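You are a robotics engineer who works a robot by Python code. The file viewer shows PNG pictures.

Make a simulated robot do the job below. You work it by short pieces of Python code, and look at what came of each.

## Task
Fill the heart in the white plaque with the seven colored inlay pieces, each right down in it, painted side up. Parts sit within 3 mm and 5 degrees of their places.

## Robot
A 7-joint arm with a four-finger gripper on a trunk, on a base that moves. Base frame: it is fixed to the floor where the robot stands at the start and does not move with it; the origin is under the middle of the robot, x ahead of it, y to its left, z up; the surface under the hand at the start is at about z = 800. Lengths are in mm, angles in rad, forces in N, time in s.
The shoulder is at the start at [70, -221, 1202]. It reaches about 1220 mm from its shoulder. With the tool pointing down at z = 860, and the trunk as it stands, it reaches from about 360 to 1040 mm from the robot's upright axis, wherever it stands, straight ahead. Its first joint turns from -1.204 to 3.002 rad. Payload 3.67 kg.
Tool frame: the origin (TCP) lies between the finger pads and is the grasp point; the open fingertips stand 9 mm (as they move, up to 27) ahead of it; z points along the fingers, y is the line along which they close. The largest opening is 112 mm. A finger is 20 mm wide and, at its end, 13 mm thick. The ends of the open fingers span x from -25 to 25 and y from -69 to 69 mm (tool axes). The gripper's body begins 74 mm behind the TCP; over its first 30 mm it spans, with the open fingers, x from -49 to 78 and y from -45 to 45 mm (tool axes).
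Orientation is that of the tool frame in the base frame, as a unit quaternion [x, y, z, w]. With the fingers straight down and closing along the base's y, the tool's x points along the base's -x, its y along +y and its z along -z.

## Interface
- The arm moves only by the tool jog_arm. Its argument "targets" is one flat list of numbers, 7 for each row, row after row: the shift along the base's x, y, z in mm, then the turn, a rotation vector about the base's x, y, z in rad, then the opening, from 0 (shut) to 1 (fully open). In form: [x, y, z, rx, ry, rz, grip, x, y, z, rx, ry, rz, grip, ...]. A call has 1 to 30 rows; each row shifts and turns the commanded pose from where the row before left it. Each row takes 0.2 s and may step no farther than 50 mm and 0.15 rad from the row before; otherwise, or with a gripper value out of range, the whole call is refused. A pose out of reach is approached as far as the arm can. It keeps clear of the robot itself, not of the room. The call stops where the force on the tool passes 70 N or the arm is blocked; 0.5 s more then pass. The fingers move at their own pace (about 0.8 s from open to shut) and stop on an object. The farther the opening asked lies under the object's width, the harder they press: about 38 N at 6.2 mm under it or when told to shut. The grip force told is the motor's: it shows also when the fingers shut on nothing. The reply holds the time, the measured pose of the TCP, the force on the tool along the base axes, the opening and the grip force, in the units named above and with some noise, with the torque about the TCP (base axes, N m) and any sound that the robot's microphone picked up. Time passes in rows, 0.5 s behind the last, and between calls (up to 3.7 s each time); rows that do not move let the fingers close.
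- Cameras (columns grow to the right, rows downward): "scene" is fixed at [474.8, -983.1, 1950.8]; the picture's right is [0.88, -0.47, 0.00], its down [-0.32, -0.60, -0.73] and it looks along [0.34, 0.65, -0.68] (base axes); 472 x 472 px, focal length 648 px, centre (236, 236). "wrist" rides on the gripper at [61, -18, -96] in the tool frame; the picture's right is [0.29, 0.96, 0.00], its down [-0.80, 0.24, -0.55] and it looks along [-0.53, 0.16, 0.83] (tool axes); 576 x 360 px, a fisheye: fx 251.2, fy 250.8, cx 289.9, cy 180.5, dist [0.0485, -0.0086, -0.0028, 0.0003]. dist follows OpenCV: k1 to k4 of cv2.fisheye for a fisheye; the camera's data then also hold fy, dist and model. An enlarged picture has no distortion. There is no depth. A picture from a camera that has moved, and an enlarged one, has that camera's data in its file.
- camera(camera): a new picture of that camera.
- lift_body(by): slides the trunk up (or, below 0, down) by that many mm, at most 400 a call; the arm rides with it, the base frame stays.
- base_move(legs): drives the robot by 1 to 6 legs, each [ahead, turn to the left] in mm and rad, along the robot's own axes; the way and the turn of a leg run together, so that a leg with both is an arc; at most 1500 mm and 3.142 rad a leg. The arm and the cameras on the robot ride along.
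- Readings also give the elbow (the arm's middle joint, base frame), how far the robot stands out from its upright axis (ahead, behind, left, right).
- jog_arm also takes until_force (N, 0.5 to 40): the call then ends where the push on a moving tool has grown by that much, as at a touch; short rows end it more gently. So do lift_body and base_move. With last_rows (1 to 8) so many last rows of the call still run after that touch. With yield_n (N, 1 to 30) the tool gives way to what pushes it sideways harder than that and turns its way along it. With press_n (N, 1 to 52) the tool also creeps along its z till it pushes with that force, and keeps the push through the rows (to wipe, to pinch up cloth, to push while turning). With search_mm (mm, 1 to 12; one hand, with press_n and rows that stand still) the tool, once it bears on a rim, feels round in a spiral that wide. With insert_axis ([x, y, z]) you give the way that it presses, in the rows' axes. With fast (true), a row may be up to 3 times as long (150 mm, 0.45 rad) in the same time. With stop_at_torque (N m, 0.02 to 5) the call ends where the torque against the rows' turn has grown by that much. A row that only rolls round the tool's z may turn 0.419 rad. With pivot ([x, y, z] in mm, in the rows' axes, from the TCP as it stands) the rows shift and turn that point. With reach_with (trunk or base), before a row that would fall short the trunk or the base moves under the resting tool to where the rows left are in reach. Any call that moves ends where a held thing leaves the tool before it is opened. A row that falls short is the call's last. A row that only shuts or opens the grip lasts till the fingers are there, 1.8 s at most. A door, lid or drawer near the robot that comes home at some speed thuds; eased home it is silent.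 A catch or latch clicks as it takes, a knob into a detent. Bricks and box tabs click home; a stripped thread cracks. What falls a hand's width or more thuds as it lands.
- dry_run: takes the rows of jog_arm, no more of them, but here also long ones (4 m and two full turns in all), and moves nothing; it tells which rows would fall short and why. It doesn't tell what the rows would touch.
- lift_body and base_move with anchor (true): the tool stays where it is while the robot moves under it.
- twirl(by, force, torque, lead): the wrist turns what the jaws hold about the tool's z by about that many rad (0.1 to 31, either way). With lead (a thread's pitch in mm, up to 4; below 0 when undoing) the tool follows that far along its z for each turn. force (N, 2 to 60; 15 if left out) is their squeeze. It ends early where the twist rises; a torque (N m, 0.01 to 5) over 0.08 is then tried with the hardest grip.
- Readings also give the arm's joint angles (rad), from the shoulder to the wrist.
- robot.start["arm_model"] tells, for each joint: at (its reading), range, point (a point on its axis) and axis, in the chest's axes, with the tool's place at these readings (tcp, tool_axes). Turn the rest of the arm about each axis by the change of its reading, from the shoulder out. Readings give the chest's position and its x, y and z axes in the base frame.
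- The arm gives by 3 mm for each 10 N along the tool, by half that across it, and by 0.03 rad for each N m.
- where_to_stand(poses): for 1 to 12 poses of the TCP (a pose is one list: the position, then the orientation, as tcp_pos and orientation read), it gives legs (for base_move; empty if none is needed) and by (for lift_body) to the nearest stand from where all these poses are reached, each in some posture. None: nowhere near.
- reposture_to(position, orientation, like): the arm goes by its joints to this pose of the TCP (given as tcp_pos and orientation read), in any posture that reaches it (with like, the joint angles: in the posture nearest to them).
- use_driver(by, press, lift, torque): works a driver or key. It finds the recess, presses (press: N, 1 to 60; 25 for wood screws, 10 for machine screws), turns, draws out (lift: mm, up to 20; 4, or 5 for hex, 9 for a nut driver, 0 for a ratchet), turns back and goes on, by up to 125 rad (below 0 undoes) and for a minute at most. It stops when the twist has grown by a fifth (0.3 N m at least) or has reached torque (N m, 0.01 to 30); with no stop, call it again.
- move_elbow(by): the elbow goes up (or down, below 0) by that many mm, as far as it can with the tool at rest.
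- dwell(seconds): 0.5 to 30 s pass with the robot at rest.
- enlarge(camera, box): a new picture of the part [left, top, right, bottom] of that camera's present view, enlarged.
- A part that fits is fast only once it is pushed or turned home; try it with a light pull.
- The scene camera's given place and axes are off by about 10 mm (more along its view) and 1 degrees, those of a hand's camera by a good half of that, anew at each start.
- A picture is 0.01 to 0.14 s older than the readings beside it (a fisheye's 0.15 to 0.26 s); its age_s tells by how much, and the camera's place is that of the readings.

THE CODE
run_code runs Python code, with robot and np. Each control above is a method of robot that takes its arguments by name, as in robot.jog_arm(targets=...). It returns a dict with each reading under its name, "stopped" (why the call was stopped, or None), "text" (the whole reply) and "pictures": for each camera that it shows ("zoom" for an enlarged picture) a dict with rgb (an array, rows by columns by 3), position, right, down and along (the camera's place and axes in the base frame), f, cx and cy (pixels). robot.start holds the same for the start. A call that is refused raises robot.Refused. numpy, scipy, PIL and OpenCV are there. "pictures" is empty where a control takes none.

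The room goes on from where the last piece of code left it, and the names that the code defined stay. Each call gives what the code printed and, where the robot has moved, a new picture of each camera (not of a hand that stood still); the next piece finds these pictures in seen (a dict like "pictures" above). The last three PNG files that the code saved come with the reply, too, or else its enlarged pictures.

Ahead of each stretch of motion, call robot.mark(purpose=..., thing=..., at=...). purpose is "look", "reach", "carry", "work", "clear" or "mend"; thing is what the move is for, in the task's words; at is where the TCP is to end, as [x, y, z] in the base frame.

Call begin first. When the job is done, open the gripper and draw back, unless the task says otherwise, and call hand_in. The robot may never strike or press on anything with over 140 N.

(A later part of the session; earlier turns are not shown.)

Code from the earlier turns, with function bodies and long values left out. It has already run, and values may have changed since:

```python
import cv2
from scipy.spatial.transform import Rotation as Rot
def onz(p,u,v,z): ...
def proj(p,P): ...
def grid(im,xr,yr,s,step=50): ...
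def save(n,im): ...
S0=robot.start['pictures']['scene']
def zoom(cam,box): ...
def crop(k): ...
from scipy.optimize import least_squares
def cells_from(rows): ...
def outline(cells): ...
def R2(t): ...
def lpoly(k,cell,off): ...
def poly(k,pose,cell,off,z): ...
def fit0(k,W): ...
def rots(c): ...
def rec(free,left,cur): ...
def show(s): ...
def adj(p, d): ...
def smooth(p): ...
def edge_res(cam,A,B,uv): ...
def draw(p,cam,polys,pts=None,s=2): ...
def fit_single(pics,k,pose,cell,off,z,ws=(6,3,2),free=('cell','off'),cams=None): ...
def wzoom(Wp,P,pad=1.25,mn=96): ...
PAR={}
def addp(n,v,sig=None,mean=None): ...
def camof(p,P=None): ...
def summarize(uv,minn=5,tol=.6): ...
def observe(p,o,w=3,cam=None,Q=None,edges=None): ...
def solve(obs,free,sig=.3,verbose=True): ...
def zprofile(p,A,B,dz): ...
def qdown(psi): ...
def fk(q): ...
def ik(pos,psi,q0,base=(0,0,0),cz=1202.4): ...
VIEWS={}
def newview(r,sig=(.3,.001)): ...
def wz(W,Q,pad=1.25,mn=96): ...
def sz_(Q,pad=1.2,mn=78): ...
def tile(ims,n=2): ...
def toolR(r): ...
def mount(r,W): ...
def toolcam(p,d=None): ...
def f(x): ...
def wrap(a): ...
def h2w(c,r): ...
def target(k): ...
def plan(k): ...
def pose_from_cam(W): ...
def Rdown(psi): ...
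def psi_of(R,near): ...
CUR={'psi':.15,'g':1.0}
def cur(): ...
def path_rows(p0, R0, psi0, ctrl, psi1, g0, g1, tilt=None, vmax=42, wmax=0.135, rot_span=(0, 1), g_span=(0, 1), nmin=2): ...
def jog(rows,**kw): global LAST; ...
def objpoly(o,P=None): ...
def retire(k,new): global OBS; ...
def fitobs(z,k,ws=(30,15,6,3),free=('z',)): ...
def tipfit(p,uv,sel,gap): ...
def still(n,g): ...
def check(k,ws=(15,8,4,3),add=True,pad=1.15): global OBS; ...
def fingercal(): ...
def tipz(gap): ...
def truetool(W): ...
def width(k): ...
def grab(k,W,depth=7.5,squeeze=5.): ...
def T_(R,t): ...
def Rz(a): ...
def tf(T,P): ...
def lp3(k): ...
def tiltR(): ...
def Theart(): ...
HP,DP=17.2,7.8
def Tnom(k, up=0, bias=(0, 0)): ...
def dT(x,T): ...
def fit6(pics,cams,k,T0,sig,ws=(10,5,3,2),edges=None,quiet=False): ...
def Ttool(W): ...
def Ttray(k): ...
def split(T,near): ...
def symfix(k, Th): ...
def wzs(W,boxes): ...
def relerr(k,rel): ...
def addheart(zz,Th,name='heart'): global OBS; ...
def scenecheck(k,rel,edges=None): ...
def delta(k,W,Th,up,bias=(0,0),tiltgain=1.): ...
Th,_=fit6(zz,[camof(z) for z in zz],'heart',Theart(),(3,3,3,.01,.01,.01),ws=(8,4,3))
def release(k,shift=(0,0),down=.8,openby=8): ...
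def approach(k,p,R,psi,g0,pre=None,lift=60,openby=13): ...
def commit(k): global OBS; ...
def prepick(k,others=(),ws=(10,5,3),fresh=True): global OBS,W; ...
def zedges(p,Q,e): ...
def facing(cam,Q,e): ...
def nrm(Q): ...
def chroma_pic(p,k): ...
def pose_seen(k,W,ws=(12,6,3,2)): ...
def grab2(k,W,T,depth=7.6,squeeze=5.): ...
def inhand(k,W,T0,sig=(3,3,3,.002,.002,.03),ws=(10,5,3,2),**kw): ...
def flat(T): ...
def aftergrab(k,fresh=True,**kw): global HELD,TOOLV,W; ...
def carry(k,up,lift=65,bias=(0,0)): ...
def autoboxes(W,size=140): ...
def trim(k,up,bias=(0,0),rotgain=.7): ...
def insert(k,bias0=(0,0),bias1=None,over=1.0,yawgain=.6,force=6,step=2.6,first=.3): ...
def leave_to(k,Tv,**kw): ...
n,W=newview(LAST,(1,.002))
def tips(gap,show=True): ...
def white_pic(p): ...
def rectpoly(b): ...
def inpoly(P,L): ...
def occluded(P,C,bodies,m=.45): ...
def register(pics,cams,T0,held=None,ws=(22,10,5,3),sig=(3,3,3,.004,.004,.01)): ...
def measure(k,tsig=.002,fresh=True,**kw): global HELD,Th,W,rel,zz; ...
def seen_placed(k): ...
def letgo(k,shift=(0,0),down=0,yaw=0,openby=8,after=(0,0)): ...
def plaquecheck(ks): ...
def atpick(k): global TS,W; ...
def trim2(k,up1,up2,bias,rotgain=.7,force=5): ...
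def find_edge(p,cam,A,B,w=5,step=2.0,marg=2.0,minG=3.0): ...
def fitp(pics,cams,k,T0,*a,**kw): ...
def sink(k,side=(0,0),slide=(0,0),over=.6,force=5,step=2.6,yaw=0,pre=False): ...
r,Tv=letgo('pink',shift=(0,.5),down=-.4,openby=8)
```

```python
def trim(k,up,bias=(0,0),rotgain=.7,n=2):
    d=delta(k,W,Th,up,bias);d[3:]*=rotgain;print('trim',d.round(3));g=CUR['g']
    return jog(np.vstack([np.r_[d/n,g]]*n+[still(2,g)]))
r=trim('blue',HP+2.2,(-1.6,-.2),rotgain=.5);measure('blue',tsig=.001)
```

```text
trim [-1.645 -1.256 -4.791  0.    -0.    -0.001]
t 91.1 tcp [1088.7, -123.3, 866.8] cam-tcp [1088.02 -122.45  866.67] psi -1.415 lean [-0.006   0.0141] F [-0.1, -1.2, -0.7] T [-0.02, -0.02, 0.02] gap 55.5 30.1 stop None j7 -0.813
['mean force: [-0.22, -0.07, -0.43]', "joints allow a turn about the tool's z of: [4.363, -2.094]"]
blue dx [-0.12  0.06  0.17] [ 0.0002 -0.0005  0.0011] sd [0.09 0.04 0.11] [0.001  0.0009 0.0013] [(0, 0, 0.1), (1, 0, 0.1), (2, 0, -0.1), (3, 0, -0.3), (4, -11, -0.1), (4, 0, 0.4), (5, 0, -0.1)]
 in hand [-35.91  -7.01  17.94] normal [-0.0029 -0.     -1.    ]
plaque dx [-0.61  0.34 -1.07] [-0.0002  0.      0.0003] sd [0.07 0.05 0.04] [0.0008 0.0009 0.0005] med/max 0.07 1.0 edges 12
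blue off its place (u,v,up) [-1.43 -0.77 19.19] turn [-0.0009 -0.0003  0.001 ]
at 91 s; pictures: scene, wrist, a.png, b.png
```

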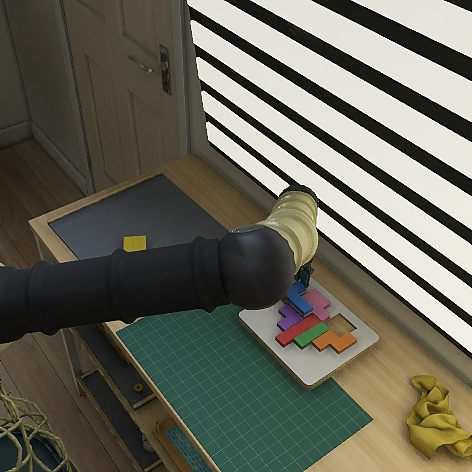

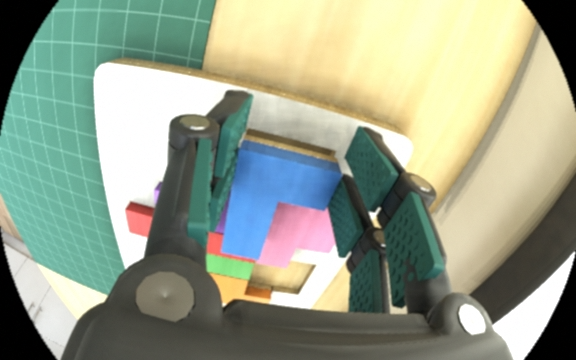

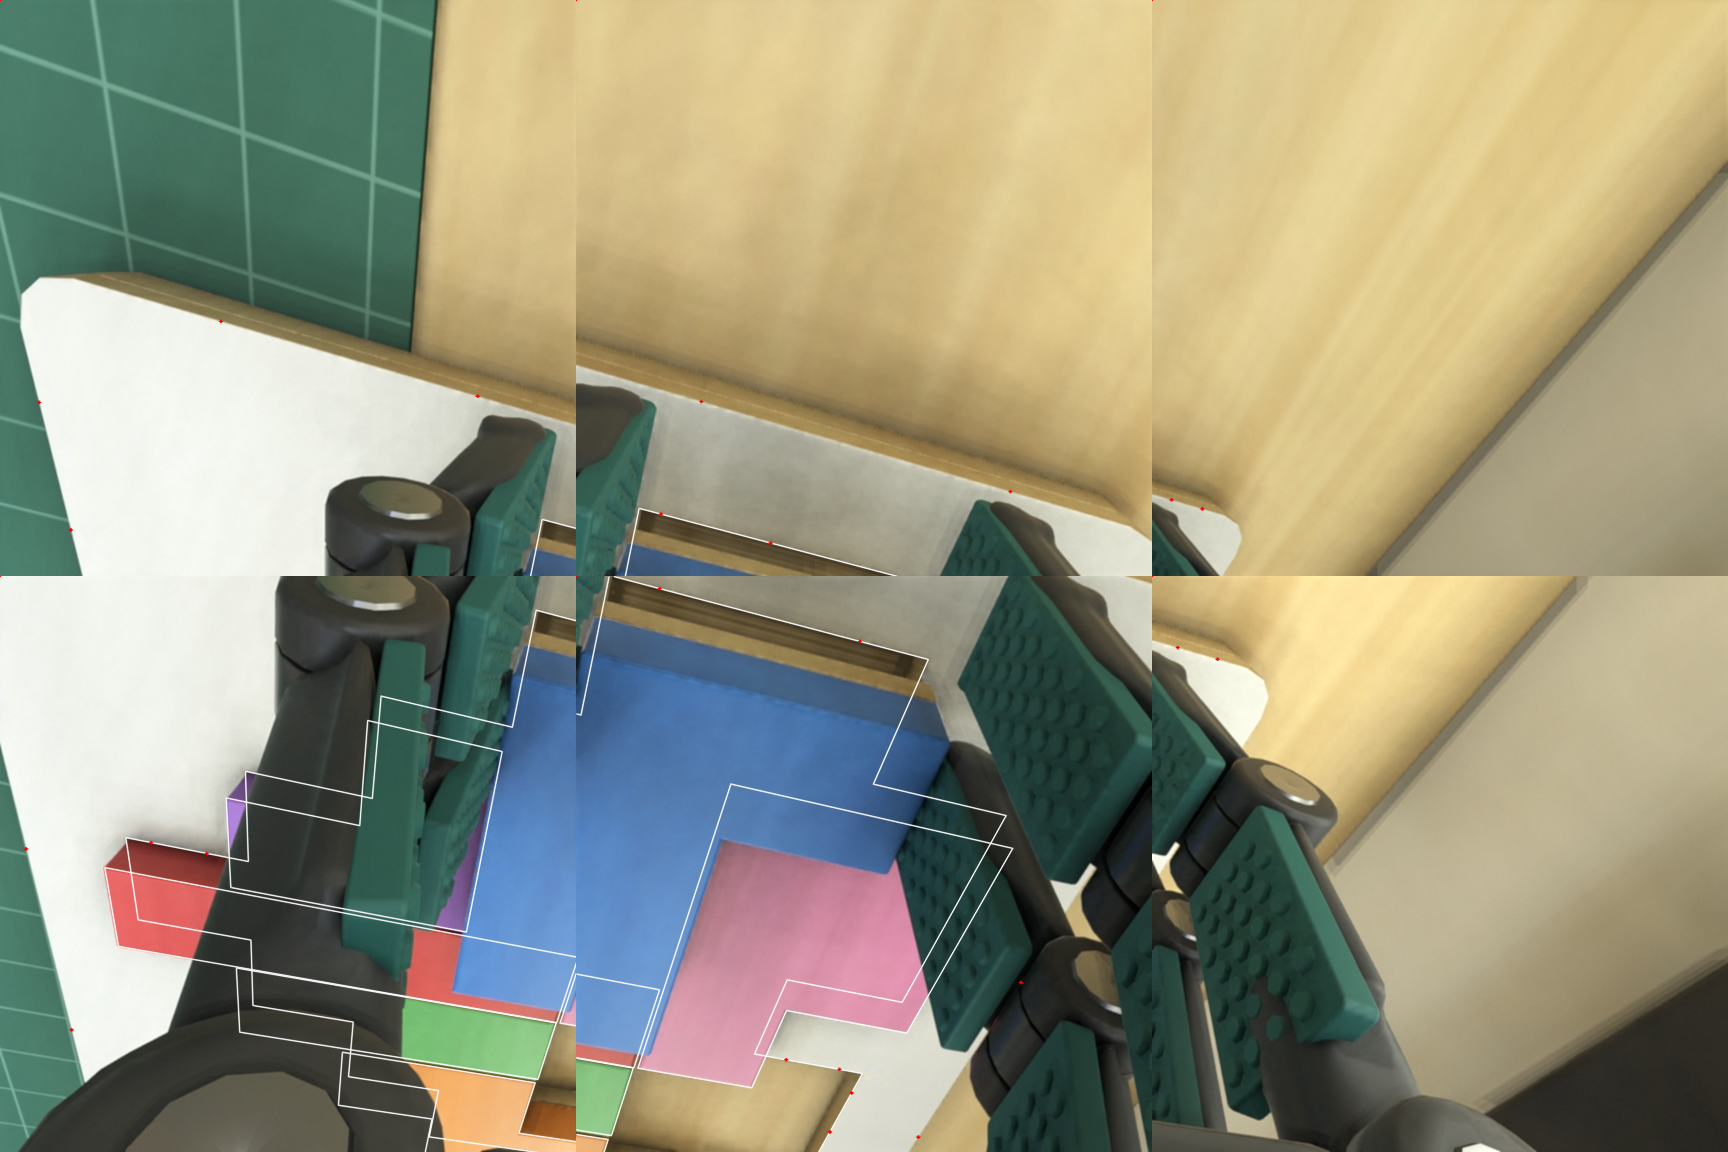

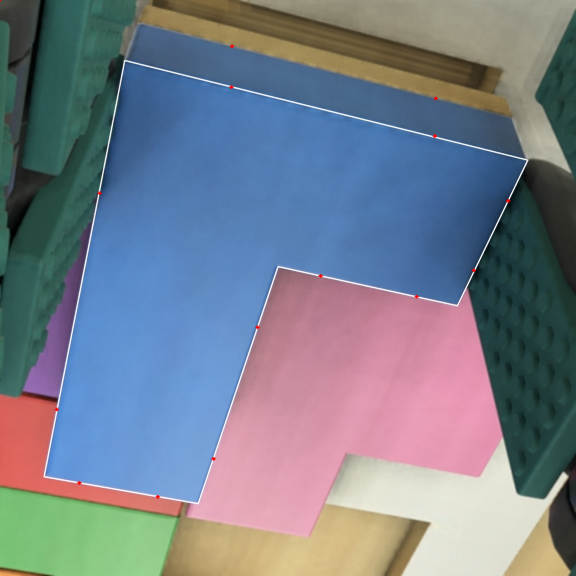

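```python
def steps(seq,force=4):
    g=CUR['g'];rows=[np.r_[Th[:3,:3]@np.array(s,float),0,0,0,g] for s in seq]
    return jog(np.vstack([rows,still(2,g)]),until_force=force)
r=steps([(0,.45,-.6),(0,0,-2.2),(.1,0,-2.4),(.6,.1,-2.4),(.6,.1,-1.9)]);measure('blue',tsig=.002)
```

```text
t 92.7 tcp [1087.8, -123.5, 858.1] cam-tcp [1088.43 -122.93  858.45] psi -1.4154 lean [-0.0057  0.0138] F [-0.8, -0.3, -0.2] T [0.01, 0.0, -0.01] gap 55.5 29.7 stop None j7 -0.815
['mean force: [0.17, 0.14, -0.15]', "joints allow a turn about the tool's z of: [4.363, -2.094]"]
blue dx [ 0.02 -0.06 -0.02] [ 0.     -0.0005 -0.0003] sd [0.09 0.04 0.12] [0.0018 0.0014 0.0014] [(0, 0, -0.0), (1, 0, 0.2), (2, 0, -0.0), (3, 0, -0.1), (4, -11, -0.2), (4, 0, 0.5), (5, 0, 0.1)]
 in hand [-35.89  -7.07  17.92] normal [-0.0024  0.     -1.    ]
plaque dx [-1.39  1.3  -0.29] [-0.0008 -0.0002  0.0003] sd [0.07 0.04 0.04] [0.0007 0.0008 0.0005] med/max 0.04 0.2 edges 12
blue off its place (u,v,up) [ 0.15  0.23 10.27] turn [-0.0007  0.0001  0.001 ]
at 93 s; pictures: scene, wrist, a.png, b.png
```

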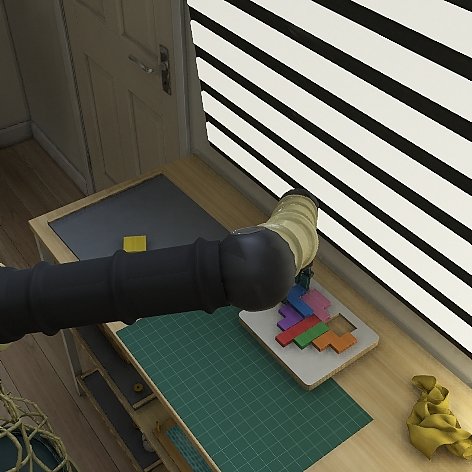

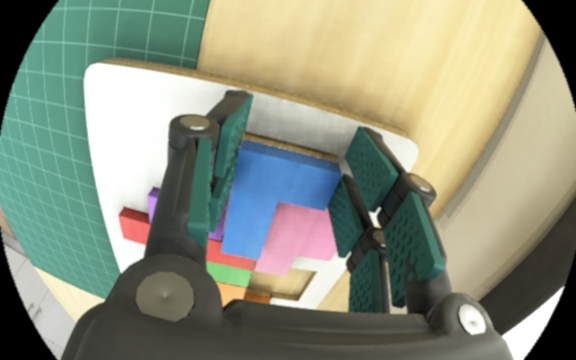

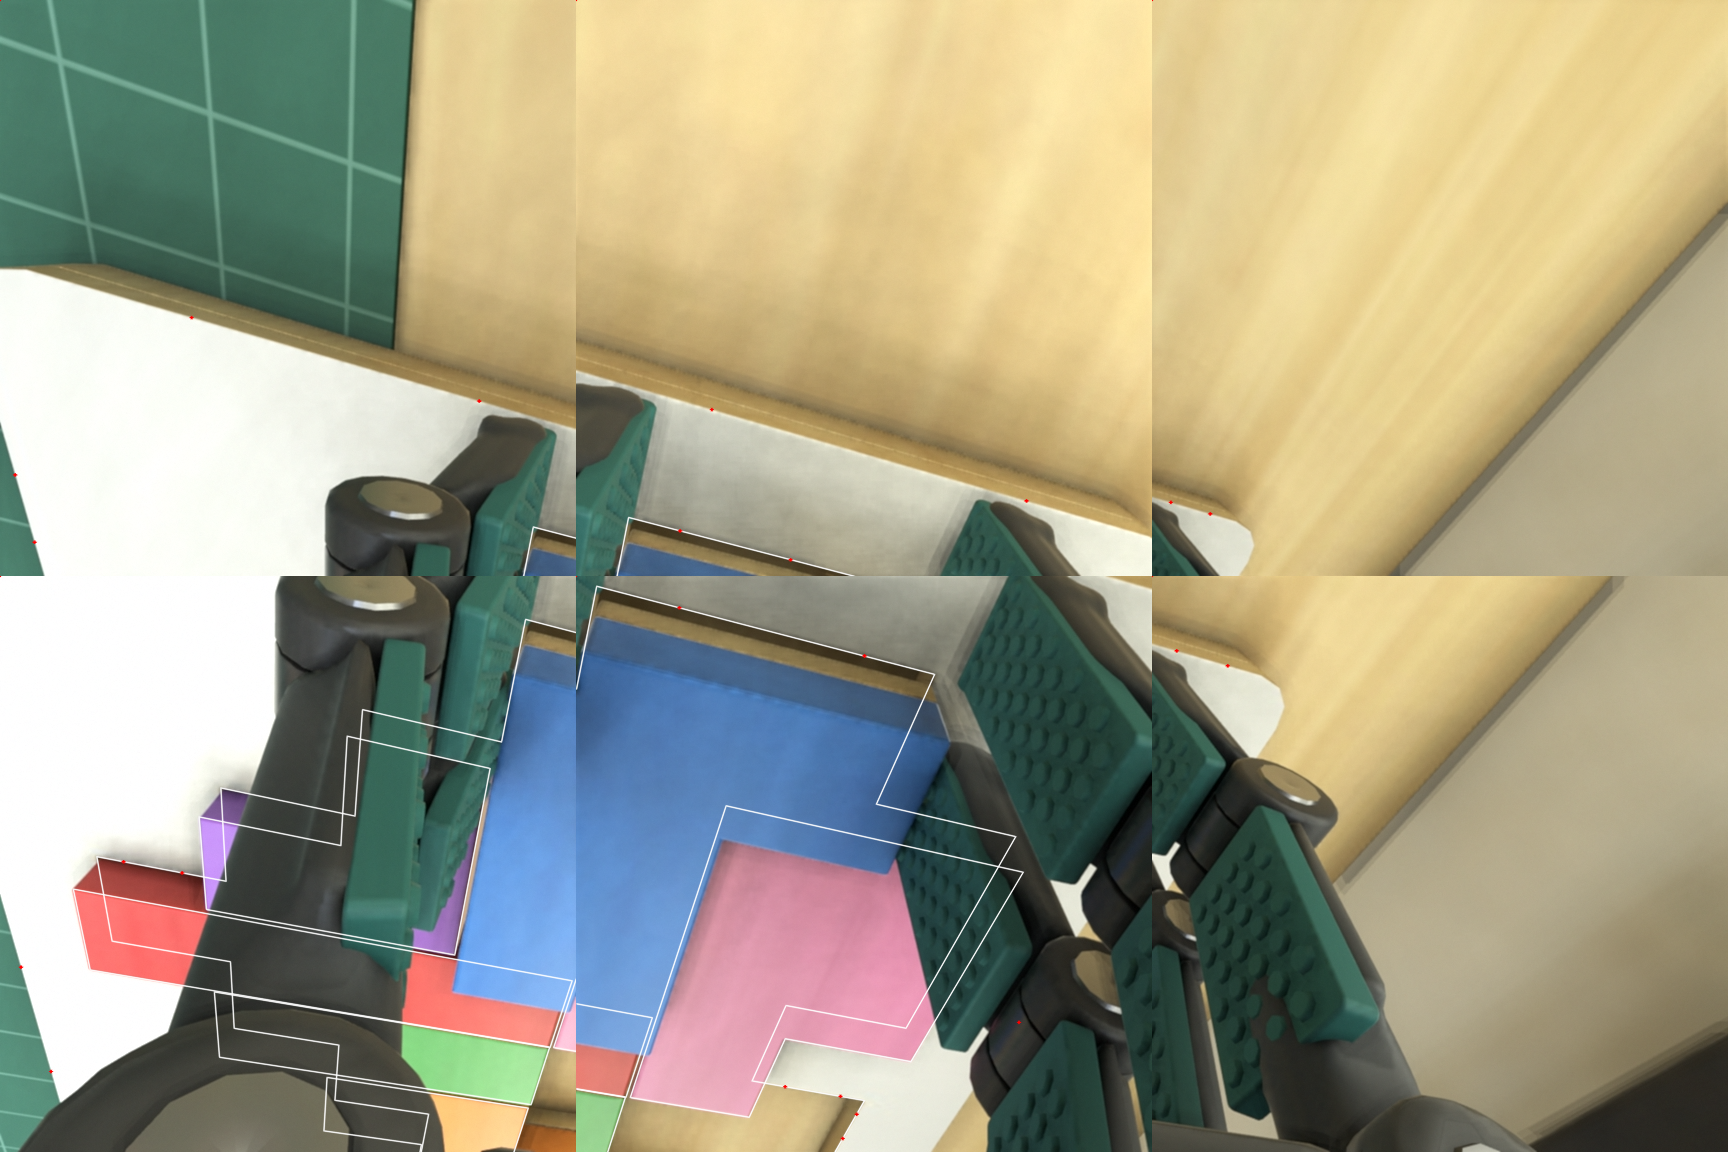

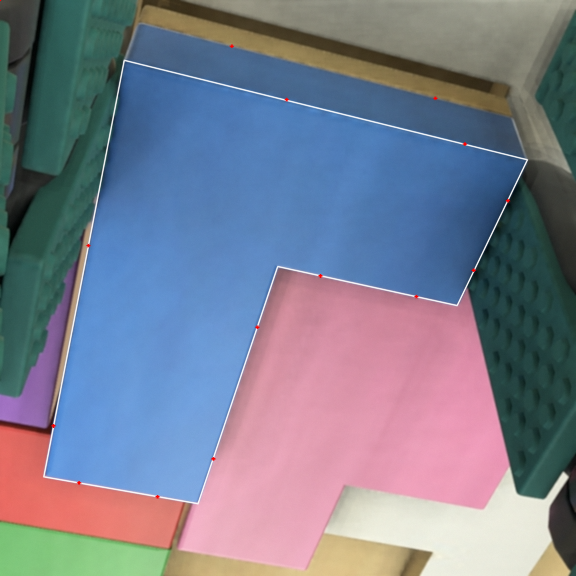

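```python
r=steps([(0,-.1,-1.8),(0,0,-2.4),(0,0,-2.6),(0,0,-2.4),(0,0,-1.5)],force=5);measure('blue',tsig=.003)
```

```text
t 94.3 tcp [1089.3, -123.9, 848.1] cam-tcp [1088.47 -122.47  848.64] psi -1.4156 lean [-0.0061  0.0154] F [-0.3, -0.1, 2.6] T [-0.02, 0.1, 0.01] gap 55.5 29.8 stop None j7 -0.813
['mean force: [-0.8, 0.38, 2.66]', "joints allow a turn about the tool's z of: [4.363, -2.094]"]
blue dx [-0.38  0.07  0.4 ] [ 0.0009 -0.0033  0.0039] sd [0.12 0.04 0.14] [0.0025 0.0018 0.0014] [(0, 0, 0.1), (1, 0, -0.3), (2, 0, -0.0), (3, 0, -0.0), (4, 0, 0.7), (5, 0, -0.2)]
 in hand [-36.27  -7.    18.32] normal [ 0.0009  0.0009 -1.    ]
plaque dx [-0.7   1.13 -0.24] [-0.0023 -0.     -0.0001] sd [0.18 0.09 0.08] [0.0016 0.0008 0.0006] med/max 0.05 0.1 edges 11
blue off its place (u,v,up) [-0.18 -0.17  0.1 ] turn [-0.0028 -0.0019 -0.0027]
at 94 s; pictures: scene, wrist, a.png, b.png
```

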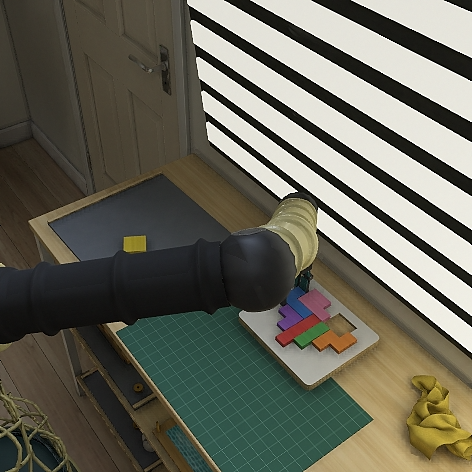

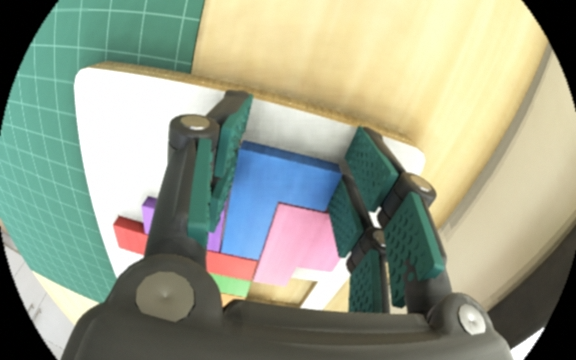

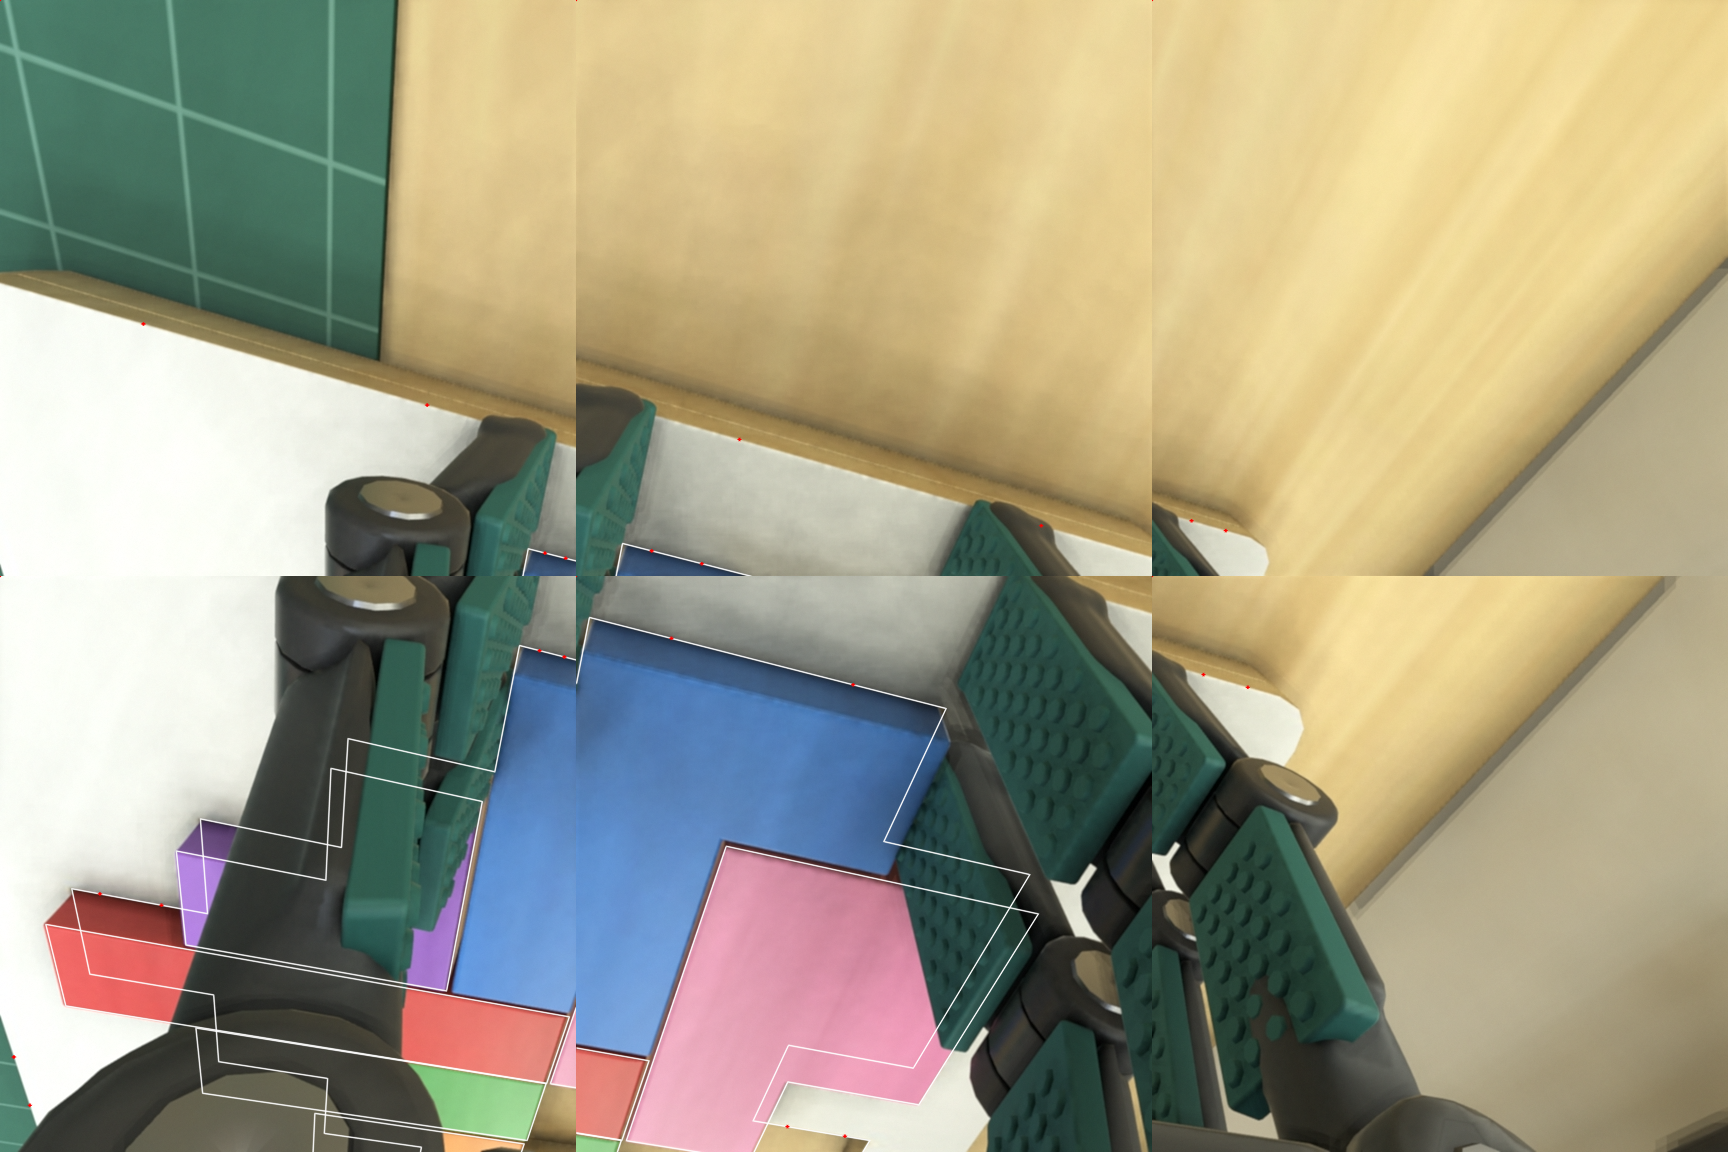

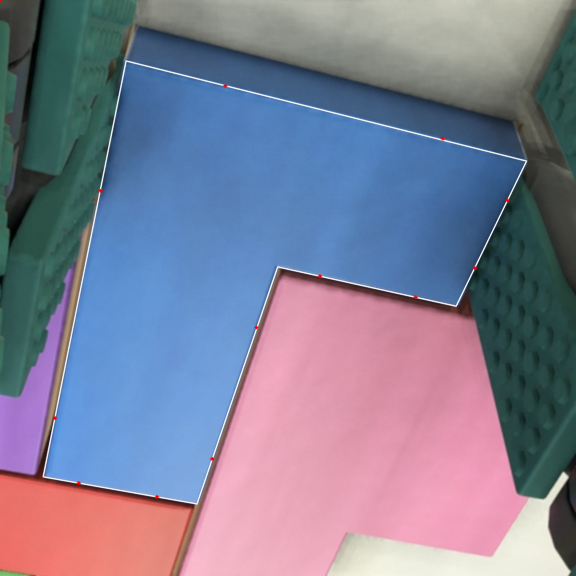

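```python
Hf=T_(Rz(PAR['p_heart'][2]),np.r_[PAR['p_heart'][:2],0])
def elev(cam,v,ur=(-900,300),zr=(760,1260),s=.7):
    us=ur[0]+np.arange(int((ur[1]-ur[0])*s))/s;zs=zr[1]-np.arange(int((zr[1]-zr[0])*s))/s
    U,Z=np.meshgrid(us,zs);P=tf(Hf,np.stack([U,np.full_like(U,v),Z],-1));uv=proj(cam,P).astype(np.float32)
    im=cv2.remap(np.ascontiguousarray(cam['rgb']),uv[...,0],uv[...,1],cv2.INTER_LINEAR)
    for z in range(800,1260,50):
        r_=int((zr[1]-z)*s);cv2.line(im,(0,r_),(im.shape[1],r_),(255,0,0),1);cv2.putText(im,str(z),(2,r_-2),0,.4,(255,0,0),1)
    return im
cs=[camof(S0),camof(VIEWS['v1'][1]),camof(VIEWS['v6'][1])]
save('a.png',np.vstack([np.hstack([elev(c,v) for v in (160,200)]) for c in cs]))
zs=zoom('scene',[250,190,400,340]);save('b.png',cv2.resize(zs['rgb'],None,fx=2,fy=2))
for c,pts in ((camof(S0),[(192,153),(470,385)]),): print(tf(np.linalg.inv(Hf),onz(c,np.array(pts)[:,0]*1.,np.array(pts)[:,1]*1.,800)))
```

```text
[[-726.8864  166.3447  800.    ]
 [ 310.9205  166.5009  800.    ]]
at 94 s; pictures: a.png, b.png
```

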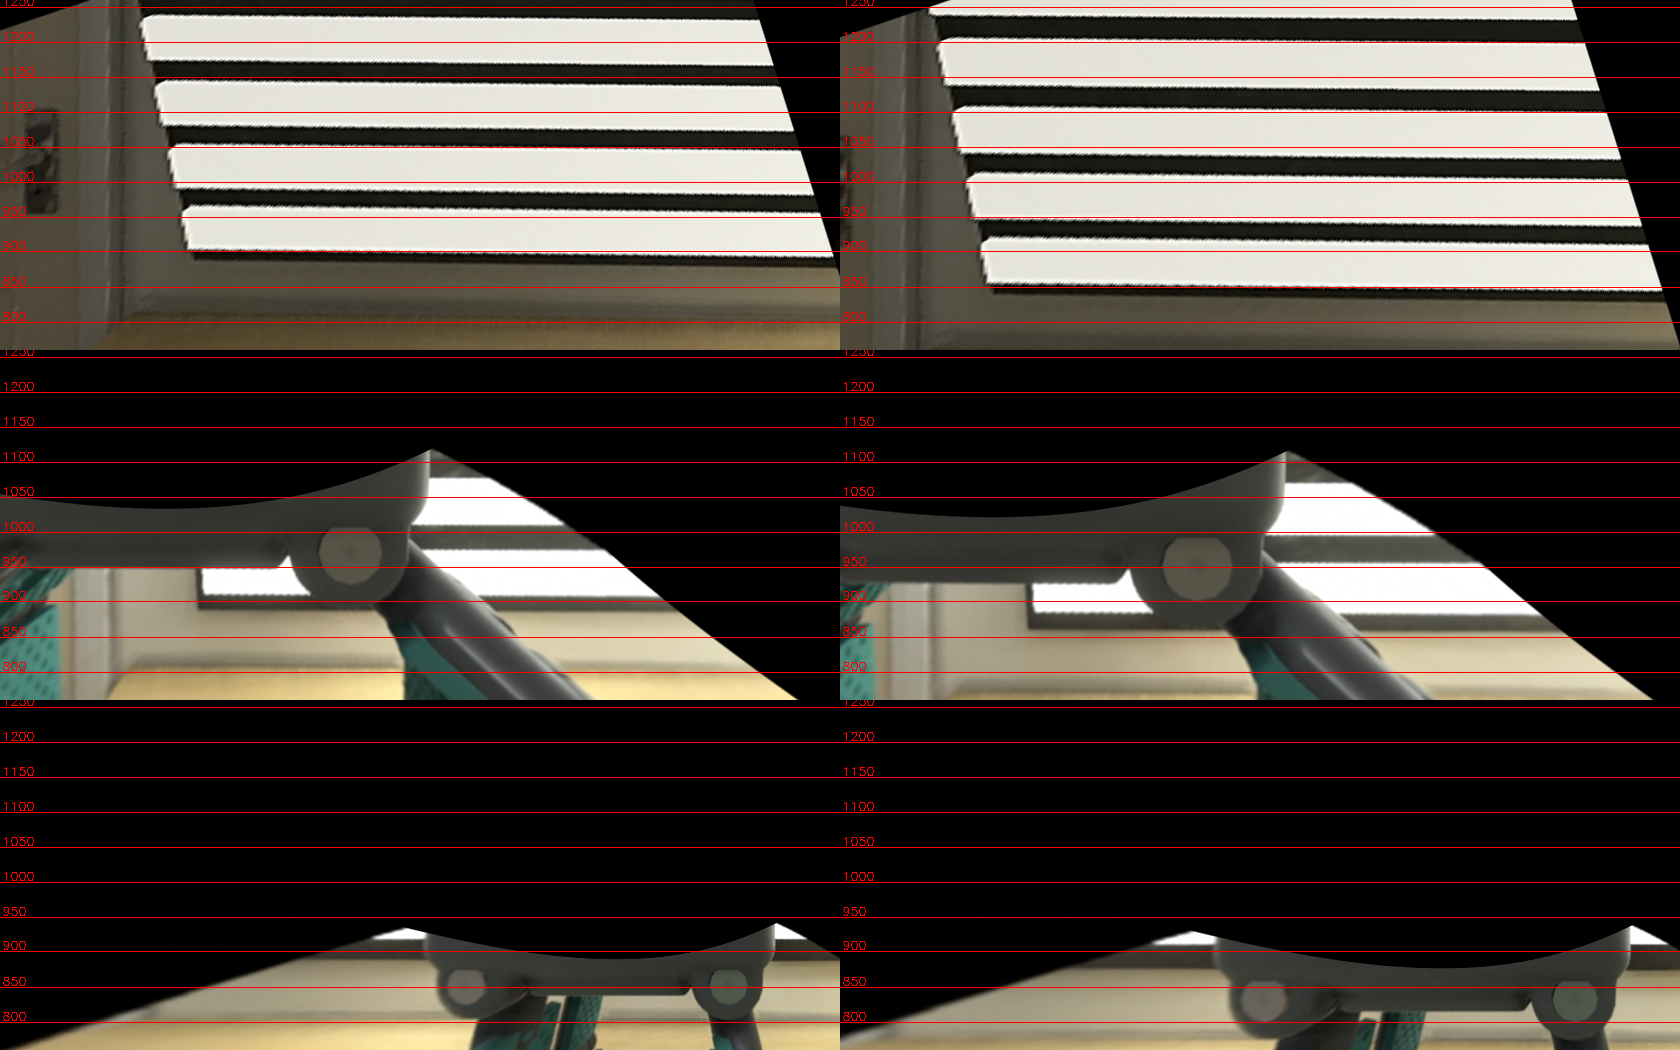

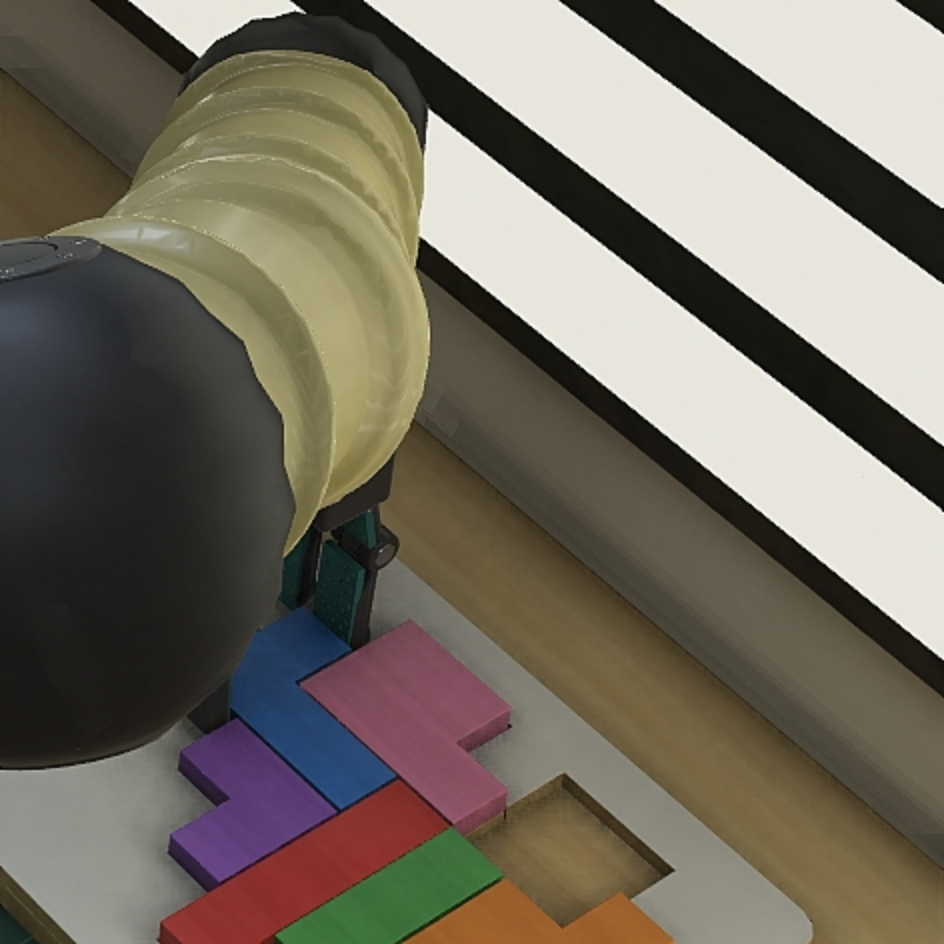

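```python
AL=.085
def ypose(T,above):
    old=PAR['p_yellow'].copy();PAR['p_yellow']=np.r_[T[:2,3],old[2]+wrap(np.arctan2(T[1,0],T[0,0])-old[2])];g,ps,_,_,_=plan('yellow');PAR['p_yellow']=old
    e=AL*np.array([np.sin(ps),-np.cos(ps),0]);R=Rot.from_rotvec(e).as_matrix()@Rdown(ps)
    pad=np.r_[g,T[2,3]+above]+Rdown(ps)[:,0]*14.8
    return pad-15*R[:,0]-tipz(width('yellow'))*R[:,2],ps,e
r,Tv=letgo('blue',openby=8)
p,R=Tv[:3,3],Tv[:3,:3];psi=psi_of(R,CUR['psi']);tg,ps,e=ypose(Ttray('yellow'),11.5);h=p[2]+60;go=(width('yellow')+12)/112
rows=path_rows(p,R,psi,[np.r_[p[:2],h],np.r_[p[:2],h],np.r_[tg[:2],h],np.r_[tg[:2],h],tg],ps,CUR['g'],go,tilt=e,rot_span=(.08,.95),g_span=(.15,.7),vmax=45)
rows=np.vstack([rows,still(2,go)]);print(len(rows),tg,ps,e);t=robot.dry_run(targets=rows.ravel().tolist())['text'];print(t)
assert 'every row is in reach' in t
robot.mark(purpose='reach',thing='yellow inlay piece',at=(tg-[0,0,19]).tolist());CUR['psi']=ps;r=jog(rows)
plaquecheck(['orange','red','green','purple','pink','blue']);atpick('yellow')
```

```text
t 95.1 tcp [1089.9, -124.5, 846.2] cam-tcp [1088.96 -124.13  846.83] psi -1.4148 lean [-0.0059  0.0149] F [-1.1, 0.1, 0.5] T [0.0, 0.0, 0.05] gap 63.2 0.0 stop None j7 -0.813
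['mean force: [-0.32, -0.14, 1.03]', "joints allow a turn about the tool's z of: [4.363, -2.094]"]
14 [854.1274 187.1134 864.3127] -0.37122591655714543 [-0.0308 -0.0792  0.    ]
every row is in reach
t 98.2 tcp [854.0, 185.3, 862.3] cam-tcp [852.81 184.89 864.  ] psi -0.3698 lean [-0.0253 -0.0778] F [1.6, -0.6, -0.4] T [0.0, -0.01, 0.01] gap 66.8 0.0 stop None j7 -1.0
['mean force: [0.55, 0.34, -0.25]', "joints allow a turn about the tool's z of: [4.014, -1.92]"]
plaque dx [-0.08 -0.02  0.  ] [-0.0001  0.     -0.0006] sd [0.02 0.02 0.01] [0.0003 0.0002 0.0003] med/max 0.04 0.2 edges 50
orange off its place (u,v,up) [ 0.27 -0.52  0.44] turn [-0.0001  0.      0.    ]
red off its place (u,v,up) [-0.1   0.02  0.45] turn [ 0.0001  0.0001 -0.002 ]
green off its place (u,v,up) [-0.68 -0.08  0.45] turn [-0.0001  0.      0.0011]
purple off its place (u,v,up) [-0.69 -0.47  0.44] turn [-0.0001 -0.     -0.0005]
pink off its place (u,v,up) [0.06 0.13 0.45] turn [ 0.     -0.     -0.0008]
blue off its place (u,v,up) [0.82 0.19 0.45] turn [-0.0001 -0.0001  0.0019]
yellow dx [ 0.88 -1.01 -1.47] [ 0.0003 -0.     -0.0061] sd [0.08 0.06 0.17] [0.002  0.002  0.0024] [(0, 0, 0.3), (1, 0, -0.4), (2, 0, 0.5), (3, -11, -0.8)]
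tool [852.81 184.89 864.  ] plan (array([856.0157, 186.3784]), np.float64(-0.37122591655714543))
at 98 s; pictures: scene, wrist, b.png, a.png
```

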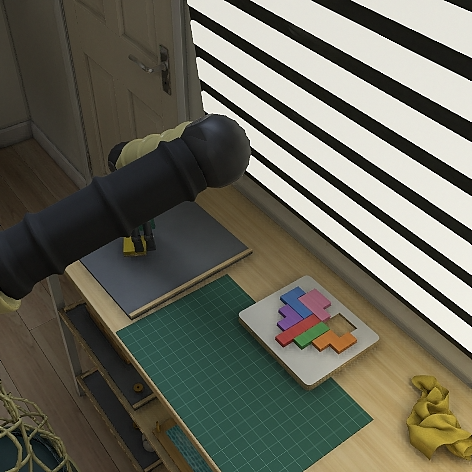

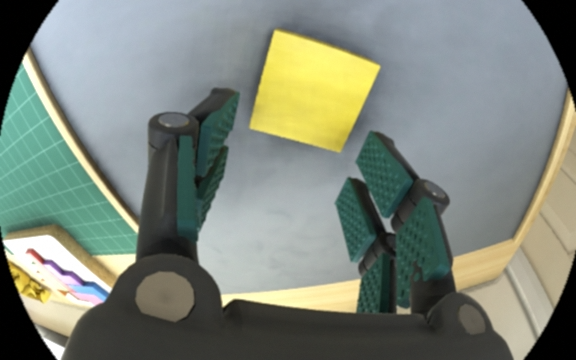

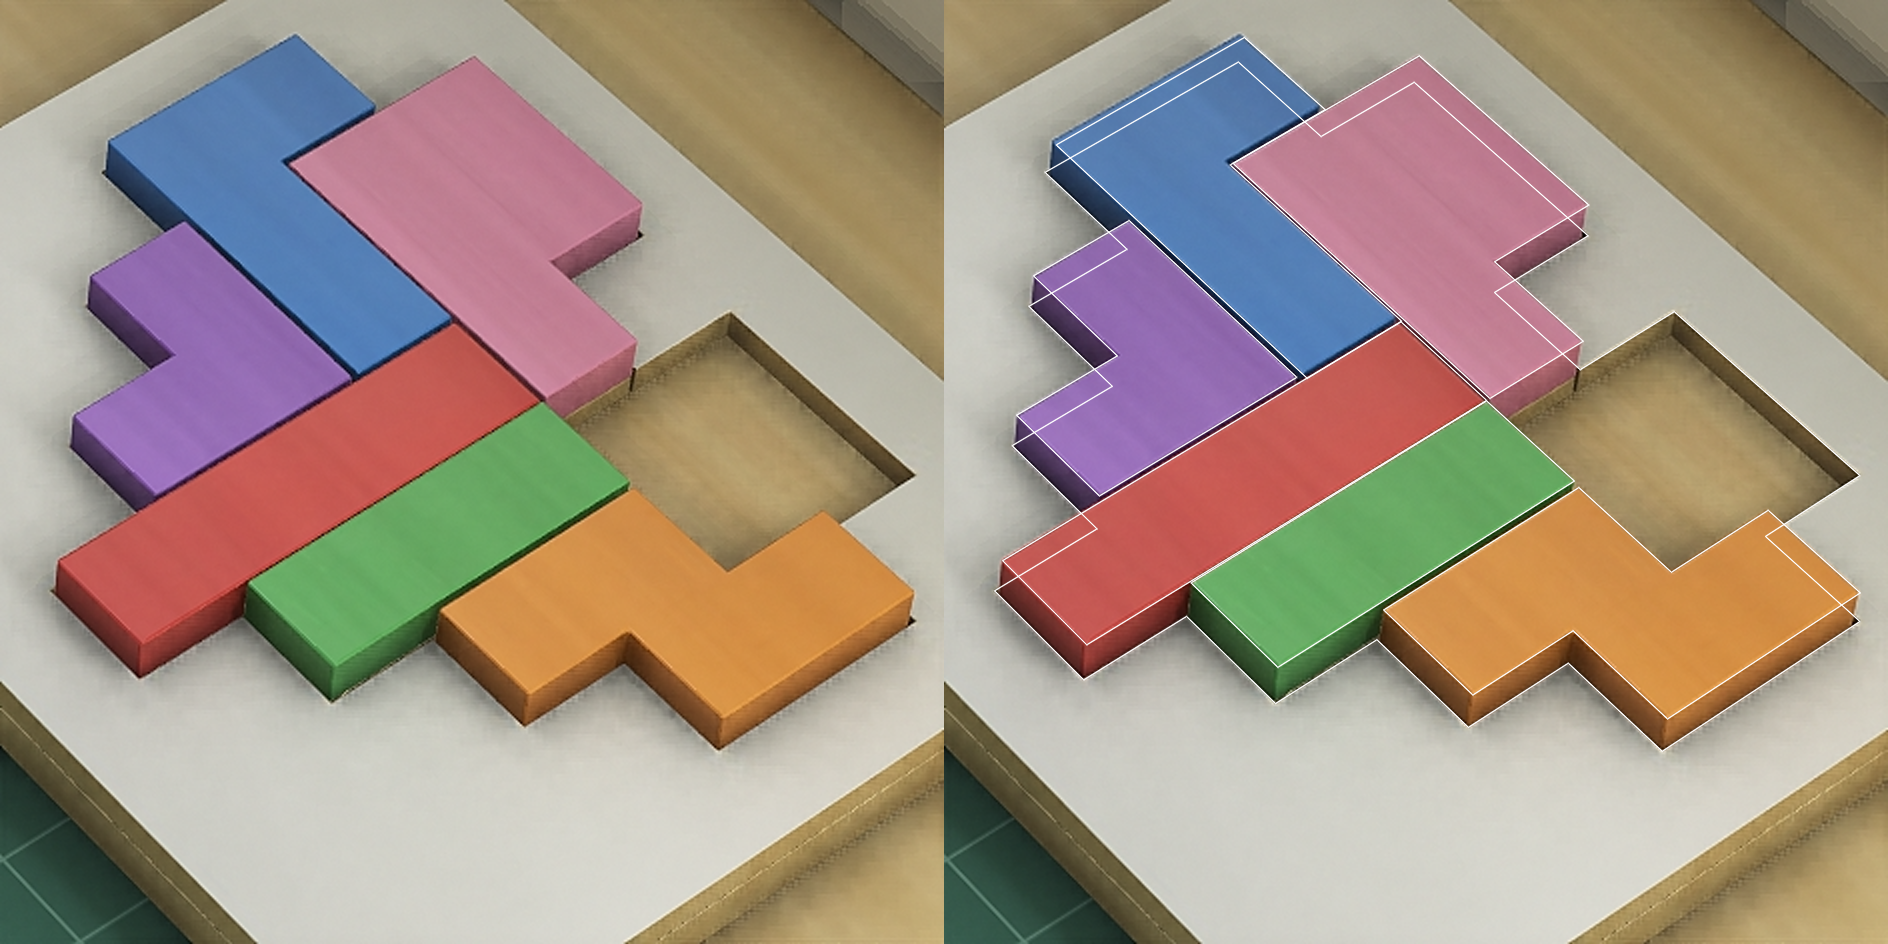

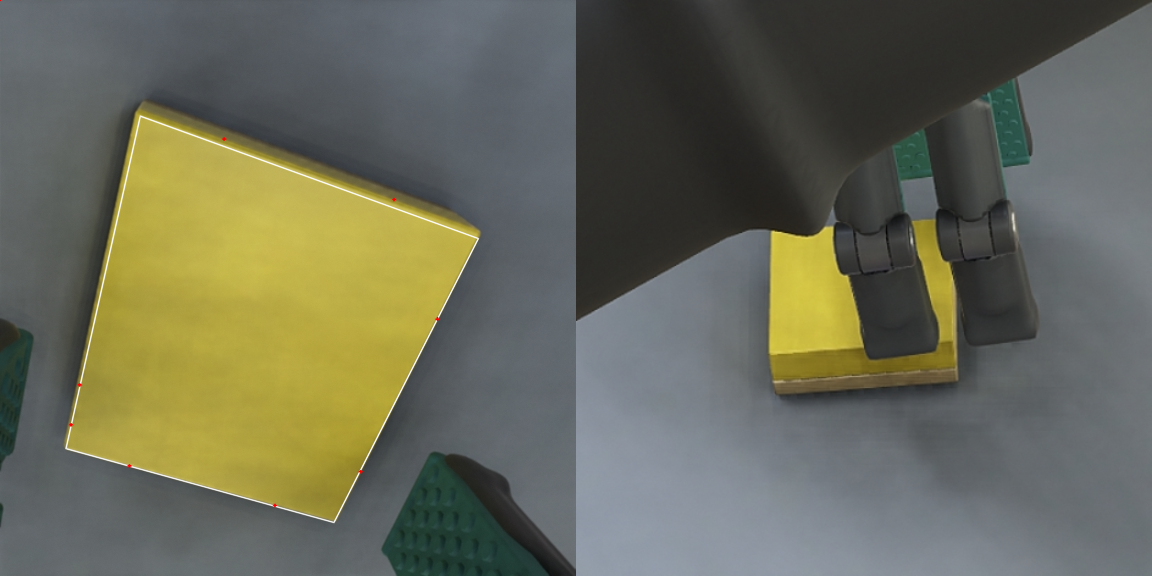

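```python
def closeups(W,Q):
    uv=proj(camof(W),Q);B=[]
    for c in uv:
        c=.65*c+.35*uv.mean(0);c=np.array([np.clip(c[0],48,528),np.clip(c[1],48,312)]);B.append(np.round([c[0]-48,c[1]-48,c[0]+48,c[1]+48]))
    return wzs(W,B)
zs_=closeups(W,tf(TS,lp3('yellow')))
TS2,ims=fitp(zs_,[camof(z) for z in zs_],'yellow',TS,(2,2,2,.002,.002,.02),ws=(14,8,4,3))
print(TS2[:3,3]-Ttray('yellow')[:3,3],np.arctan2(TS2[1,0],TS2[0,0])-PAR['p_yellow'][2])
save('a.png',tile(ims))
```

```text
yellow dx [ 0.31  0.26 -0.68] [0.     0.0005 0.0041] sd [0.04 0.04 0.08] [0.0019 0.0018 0.0012] [(3, -11, -0.0), (1, 0, -0.0), (1, 0, -0.0), (2, 0, -0.3), (2, 0, 0.4), (3, -11, 0.1)]
[ 1.1853 -0.7541 -2.1502] -0.0019921631174397714
at 98 s; pictures: a.png
```

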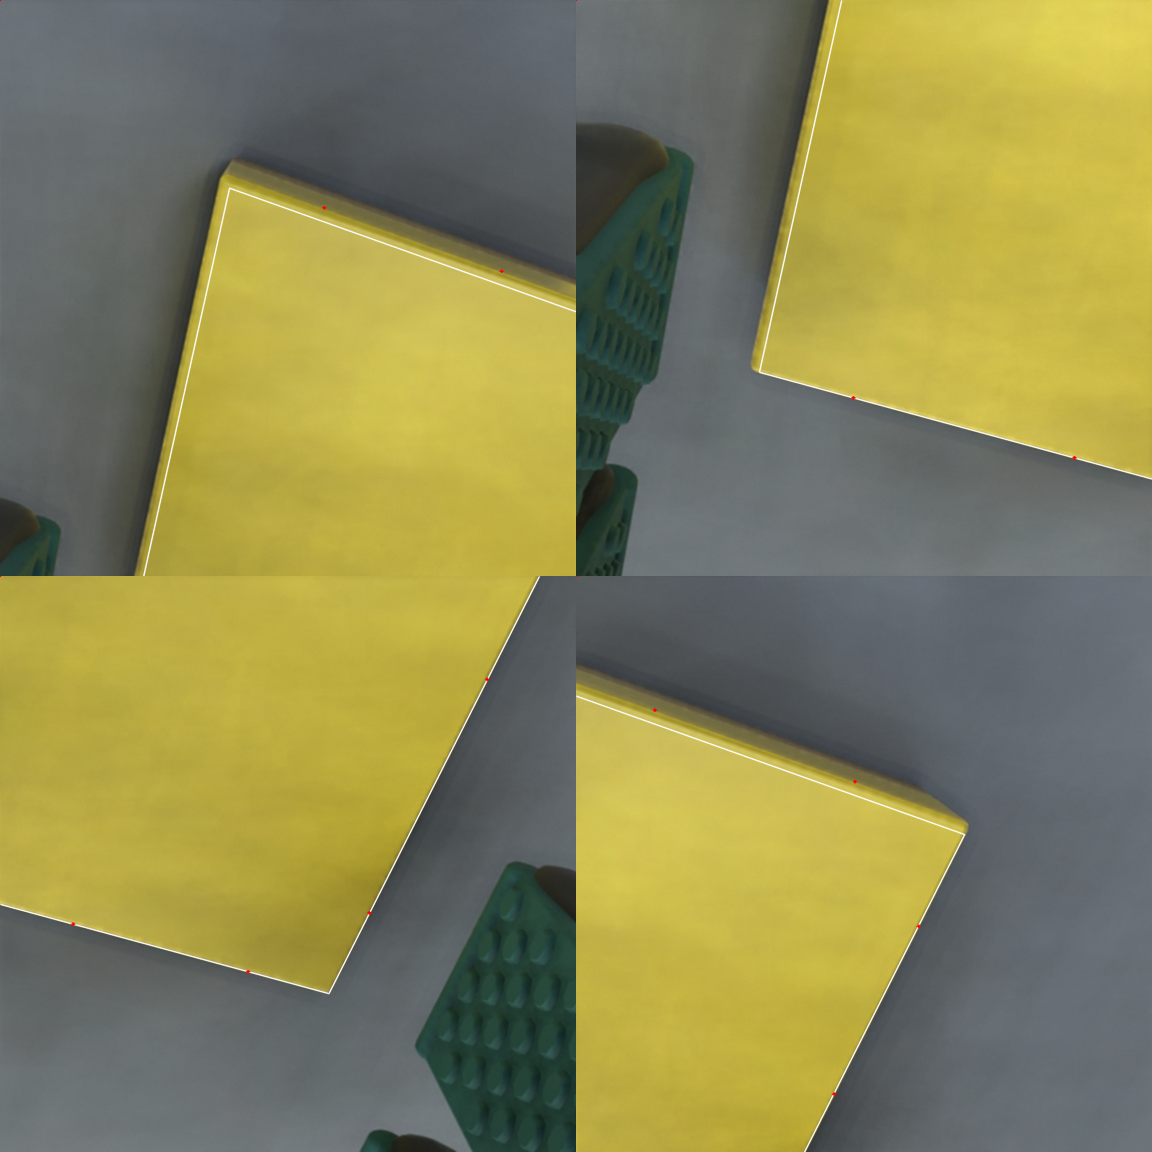

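```python
def fity(pics,cams,T0,sig,ws=(16,8,4,3),bottom=True,k='yellow'):
    L=lp3(k);x=np.zeros(6);sig=np.array(sig,float);n=len(L)
    def seg(T,e,lv): return tf(T,np.array([L[e]+[0,0,lv],L[(e+1)%n]+[0,0,lv]]))
    for w in ws:
        T=dT(x,T0);Q=tf(T,L);ob=[]
        for p,c in zip(pics,cams):
            for e in range(n):
                lv,wt=(0,1.) if facing(c,Q,e)<=0 else (-17.6,.5)
                if lv and not bottom: continue
                s=summarize(find_edge(p,c,*seg(T,e,lv),w,minG=5),tol=.8)
                if s is not None: ob.append((p,c,e,lv,s[0],wt*min(1,np.sqrt(s[1]/12))))
        def f(x):
            T=dT(x,T0);r=np.concatenate([edge_res(c,*seg(T,e,lv),uv)*wt/.6 for p,c,e,lv,uv,wt in ob])
            return np.r_[np.sign(r)*np.sqrt(2*(np.sqrt(1+r*r)-1)+1e-18),x/sig]
        s=least_squares(f,x,x_scale=sig);x=s.x
    T=dT(x,T0);Q=tf(T,L);print('dx',x[:3].round(2),x[3:].round(4),[(e,int(lv),float(edge_res(c,*seg(T,e,lv),uv).mean().round(1))) for p,c,e,lv,uv,wt in ob])
    return T,[draw(p,c,[Q],np.vstack([o[4] for o in ob if o[0] is p]+[np.zeros((1,2))]),s=1) for p,c in zip(pics,cams)]
TS3,ims=fity(zs_,[camof(z) for z in zs_],TS2,(3,3,3,.002,.002,.02),bottom=False)
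print(TS3[:3,3]-Ttray('yellow')[:3,3])
TS4,ims=fity(zs_,[camof(z) for z in zs_],TS3,(3,3,3,.002,.002,.02),ws=(8,4,3))
save('a.png',tile(ims))
```

```text
dx [-1.53 -0.42  2.38] [-0.0001  0.0002 -0.0007] [(0, 0, -0.1), (0, 0, 0.1), (1, 0, 0.0), (1, 0, -0.0), (2, 0, -0.2), (2, 0, 0.3)]
[-0.3454 -1.1754  0.225 ]
dx [ 0.14 -0.03 -0.19] [ 0.0009 -0.0003  0.    ] [(0, 0, 0.2), (3, -17, -1.7), (0, 0, 0.5), (1, 0, -0.3), (1, 0, -0.4), (2, 0, 0.2), (2, 0, 0.7), (3, -17, -1.8)]
at 98 s; pictures: a.png
```

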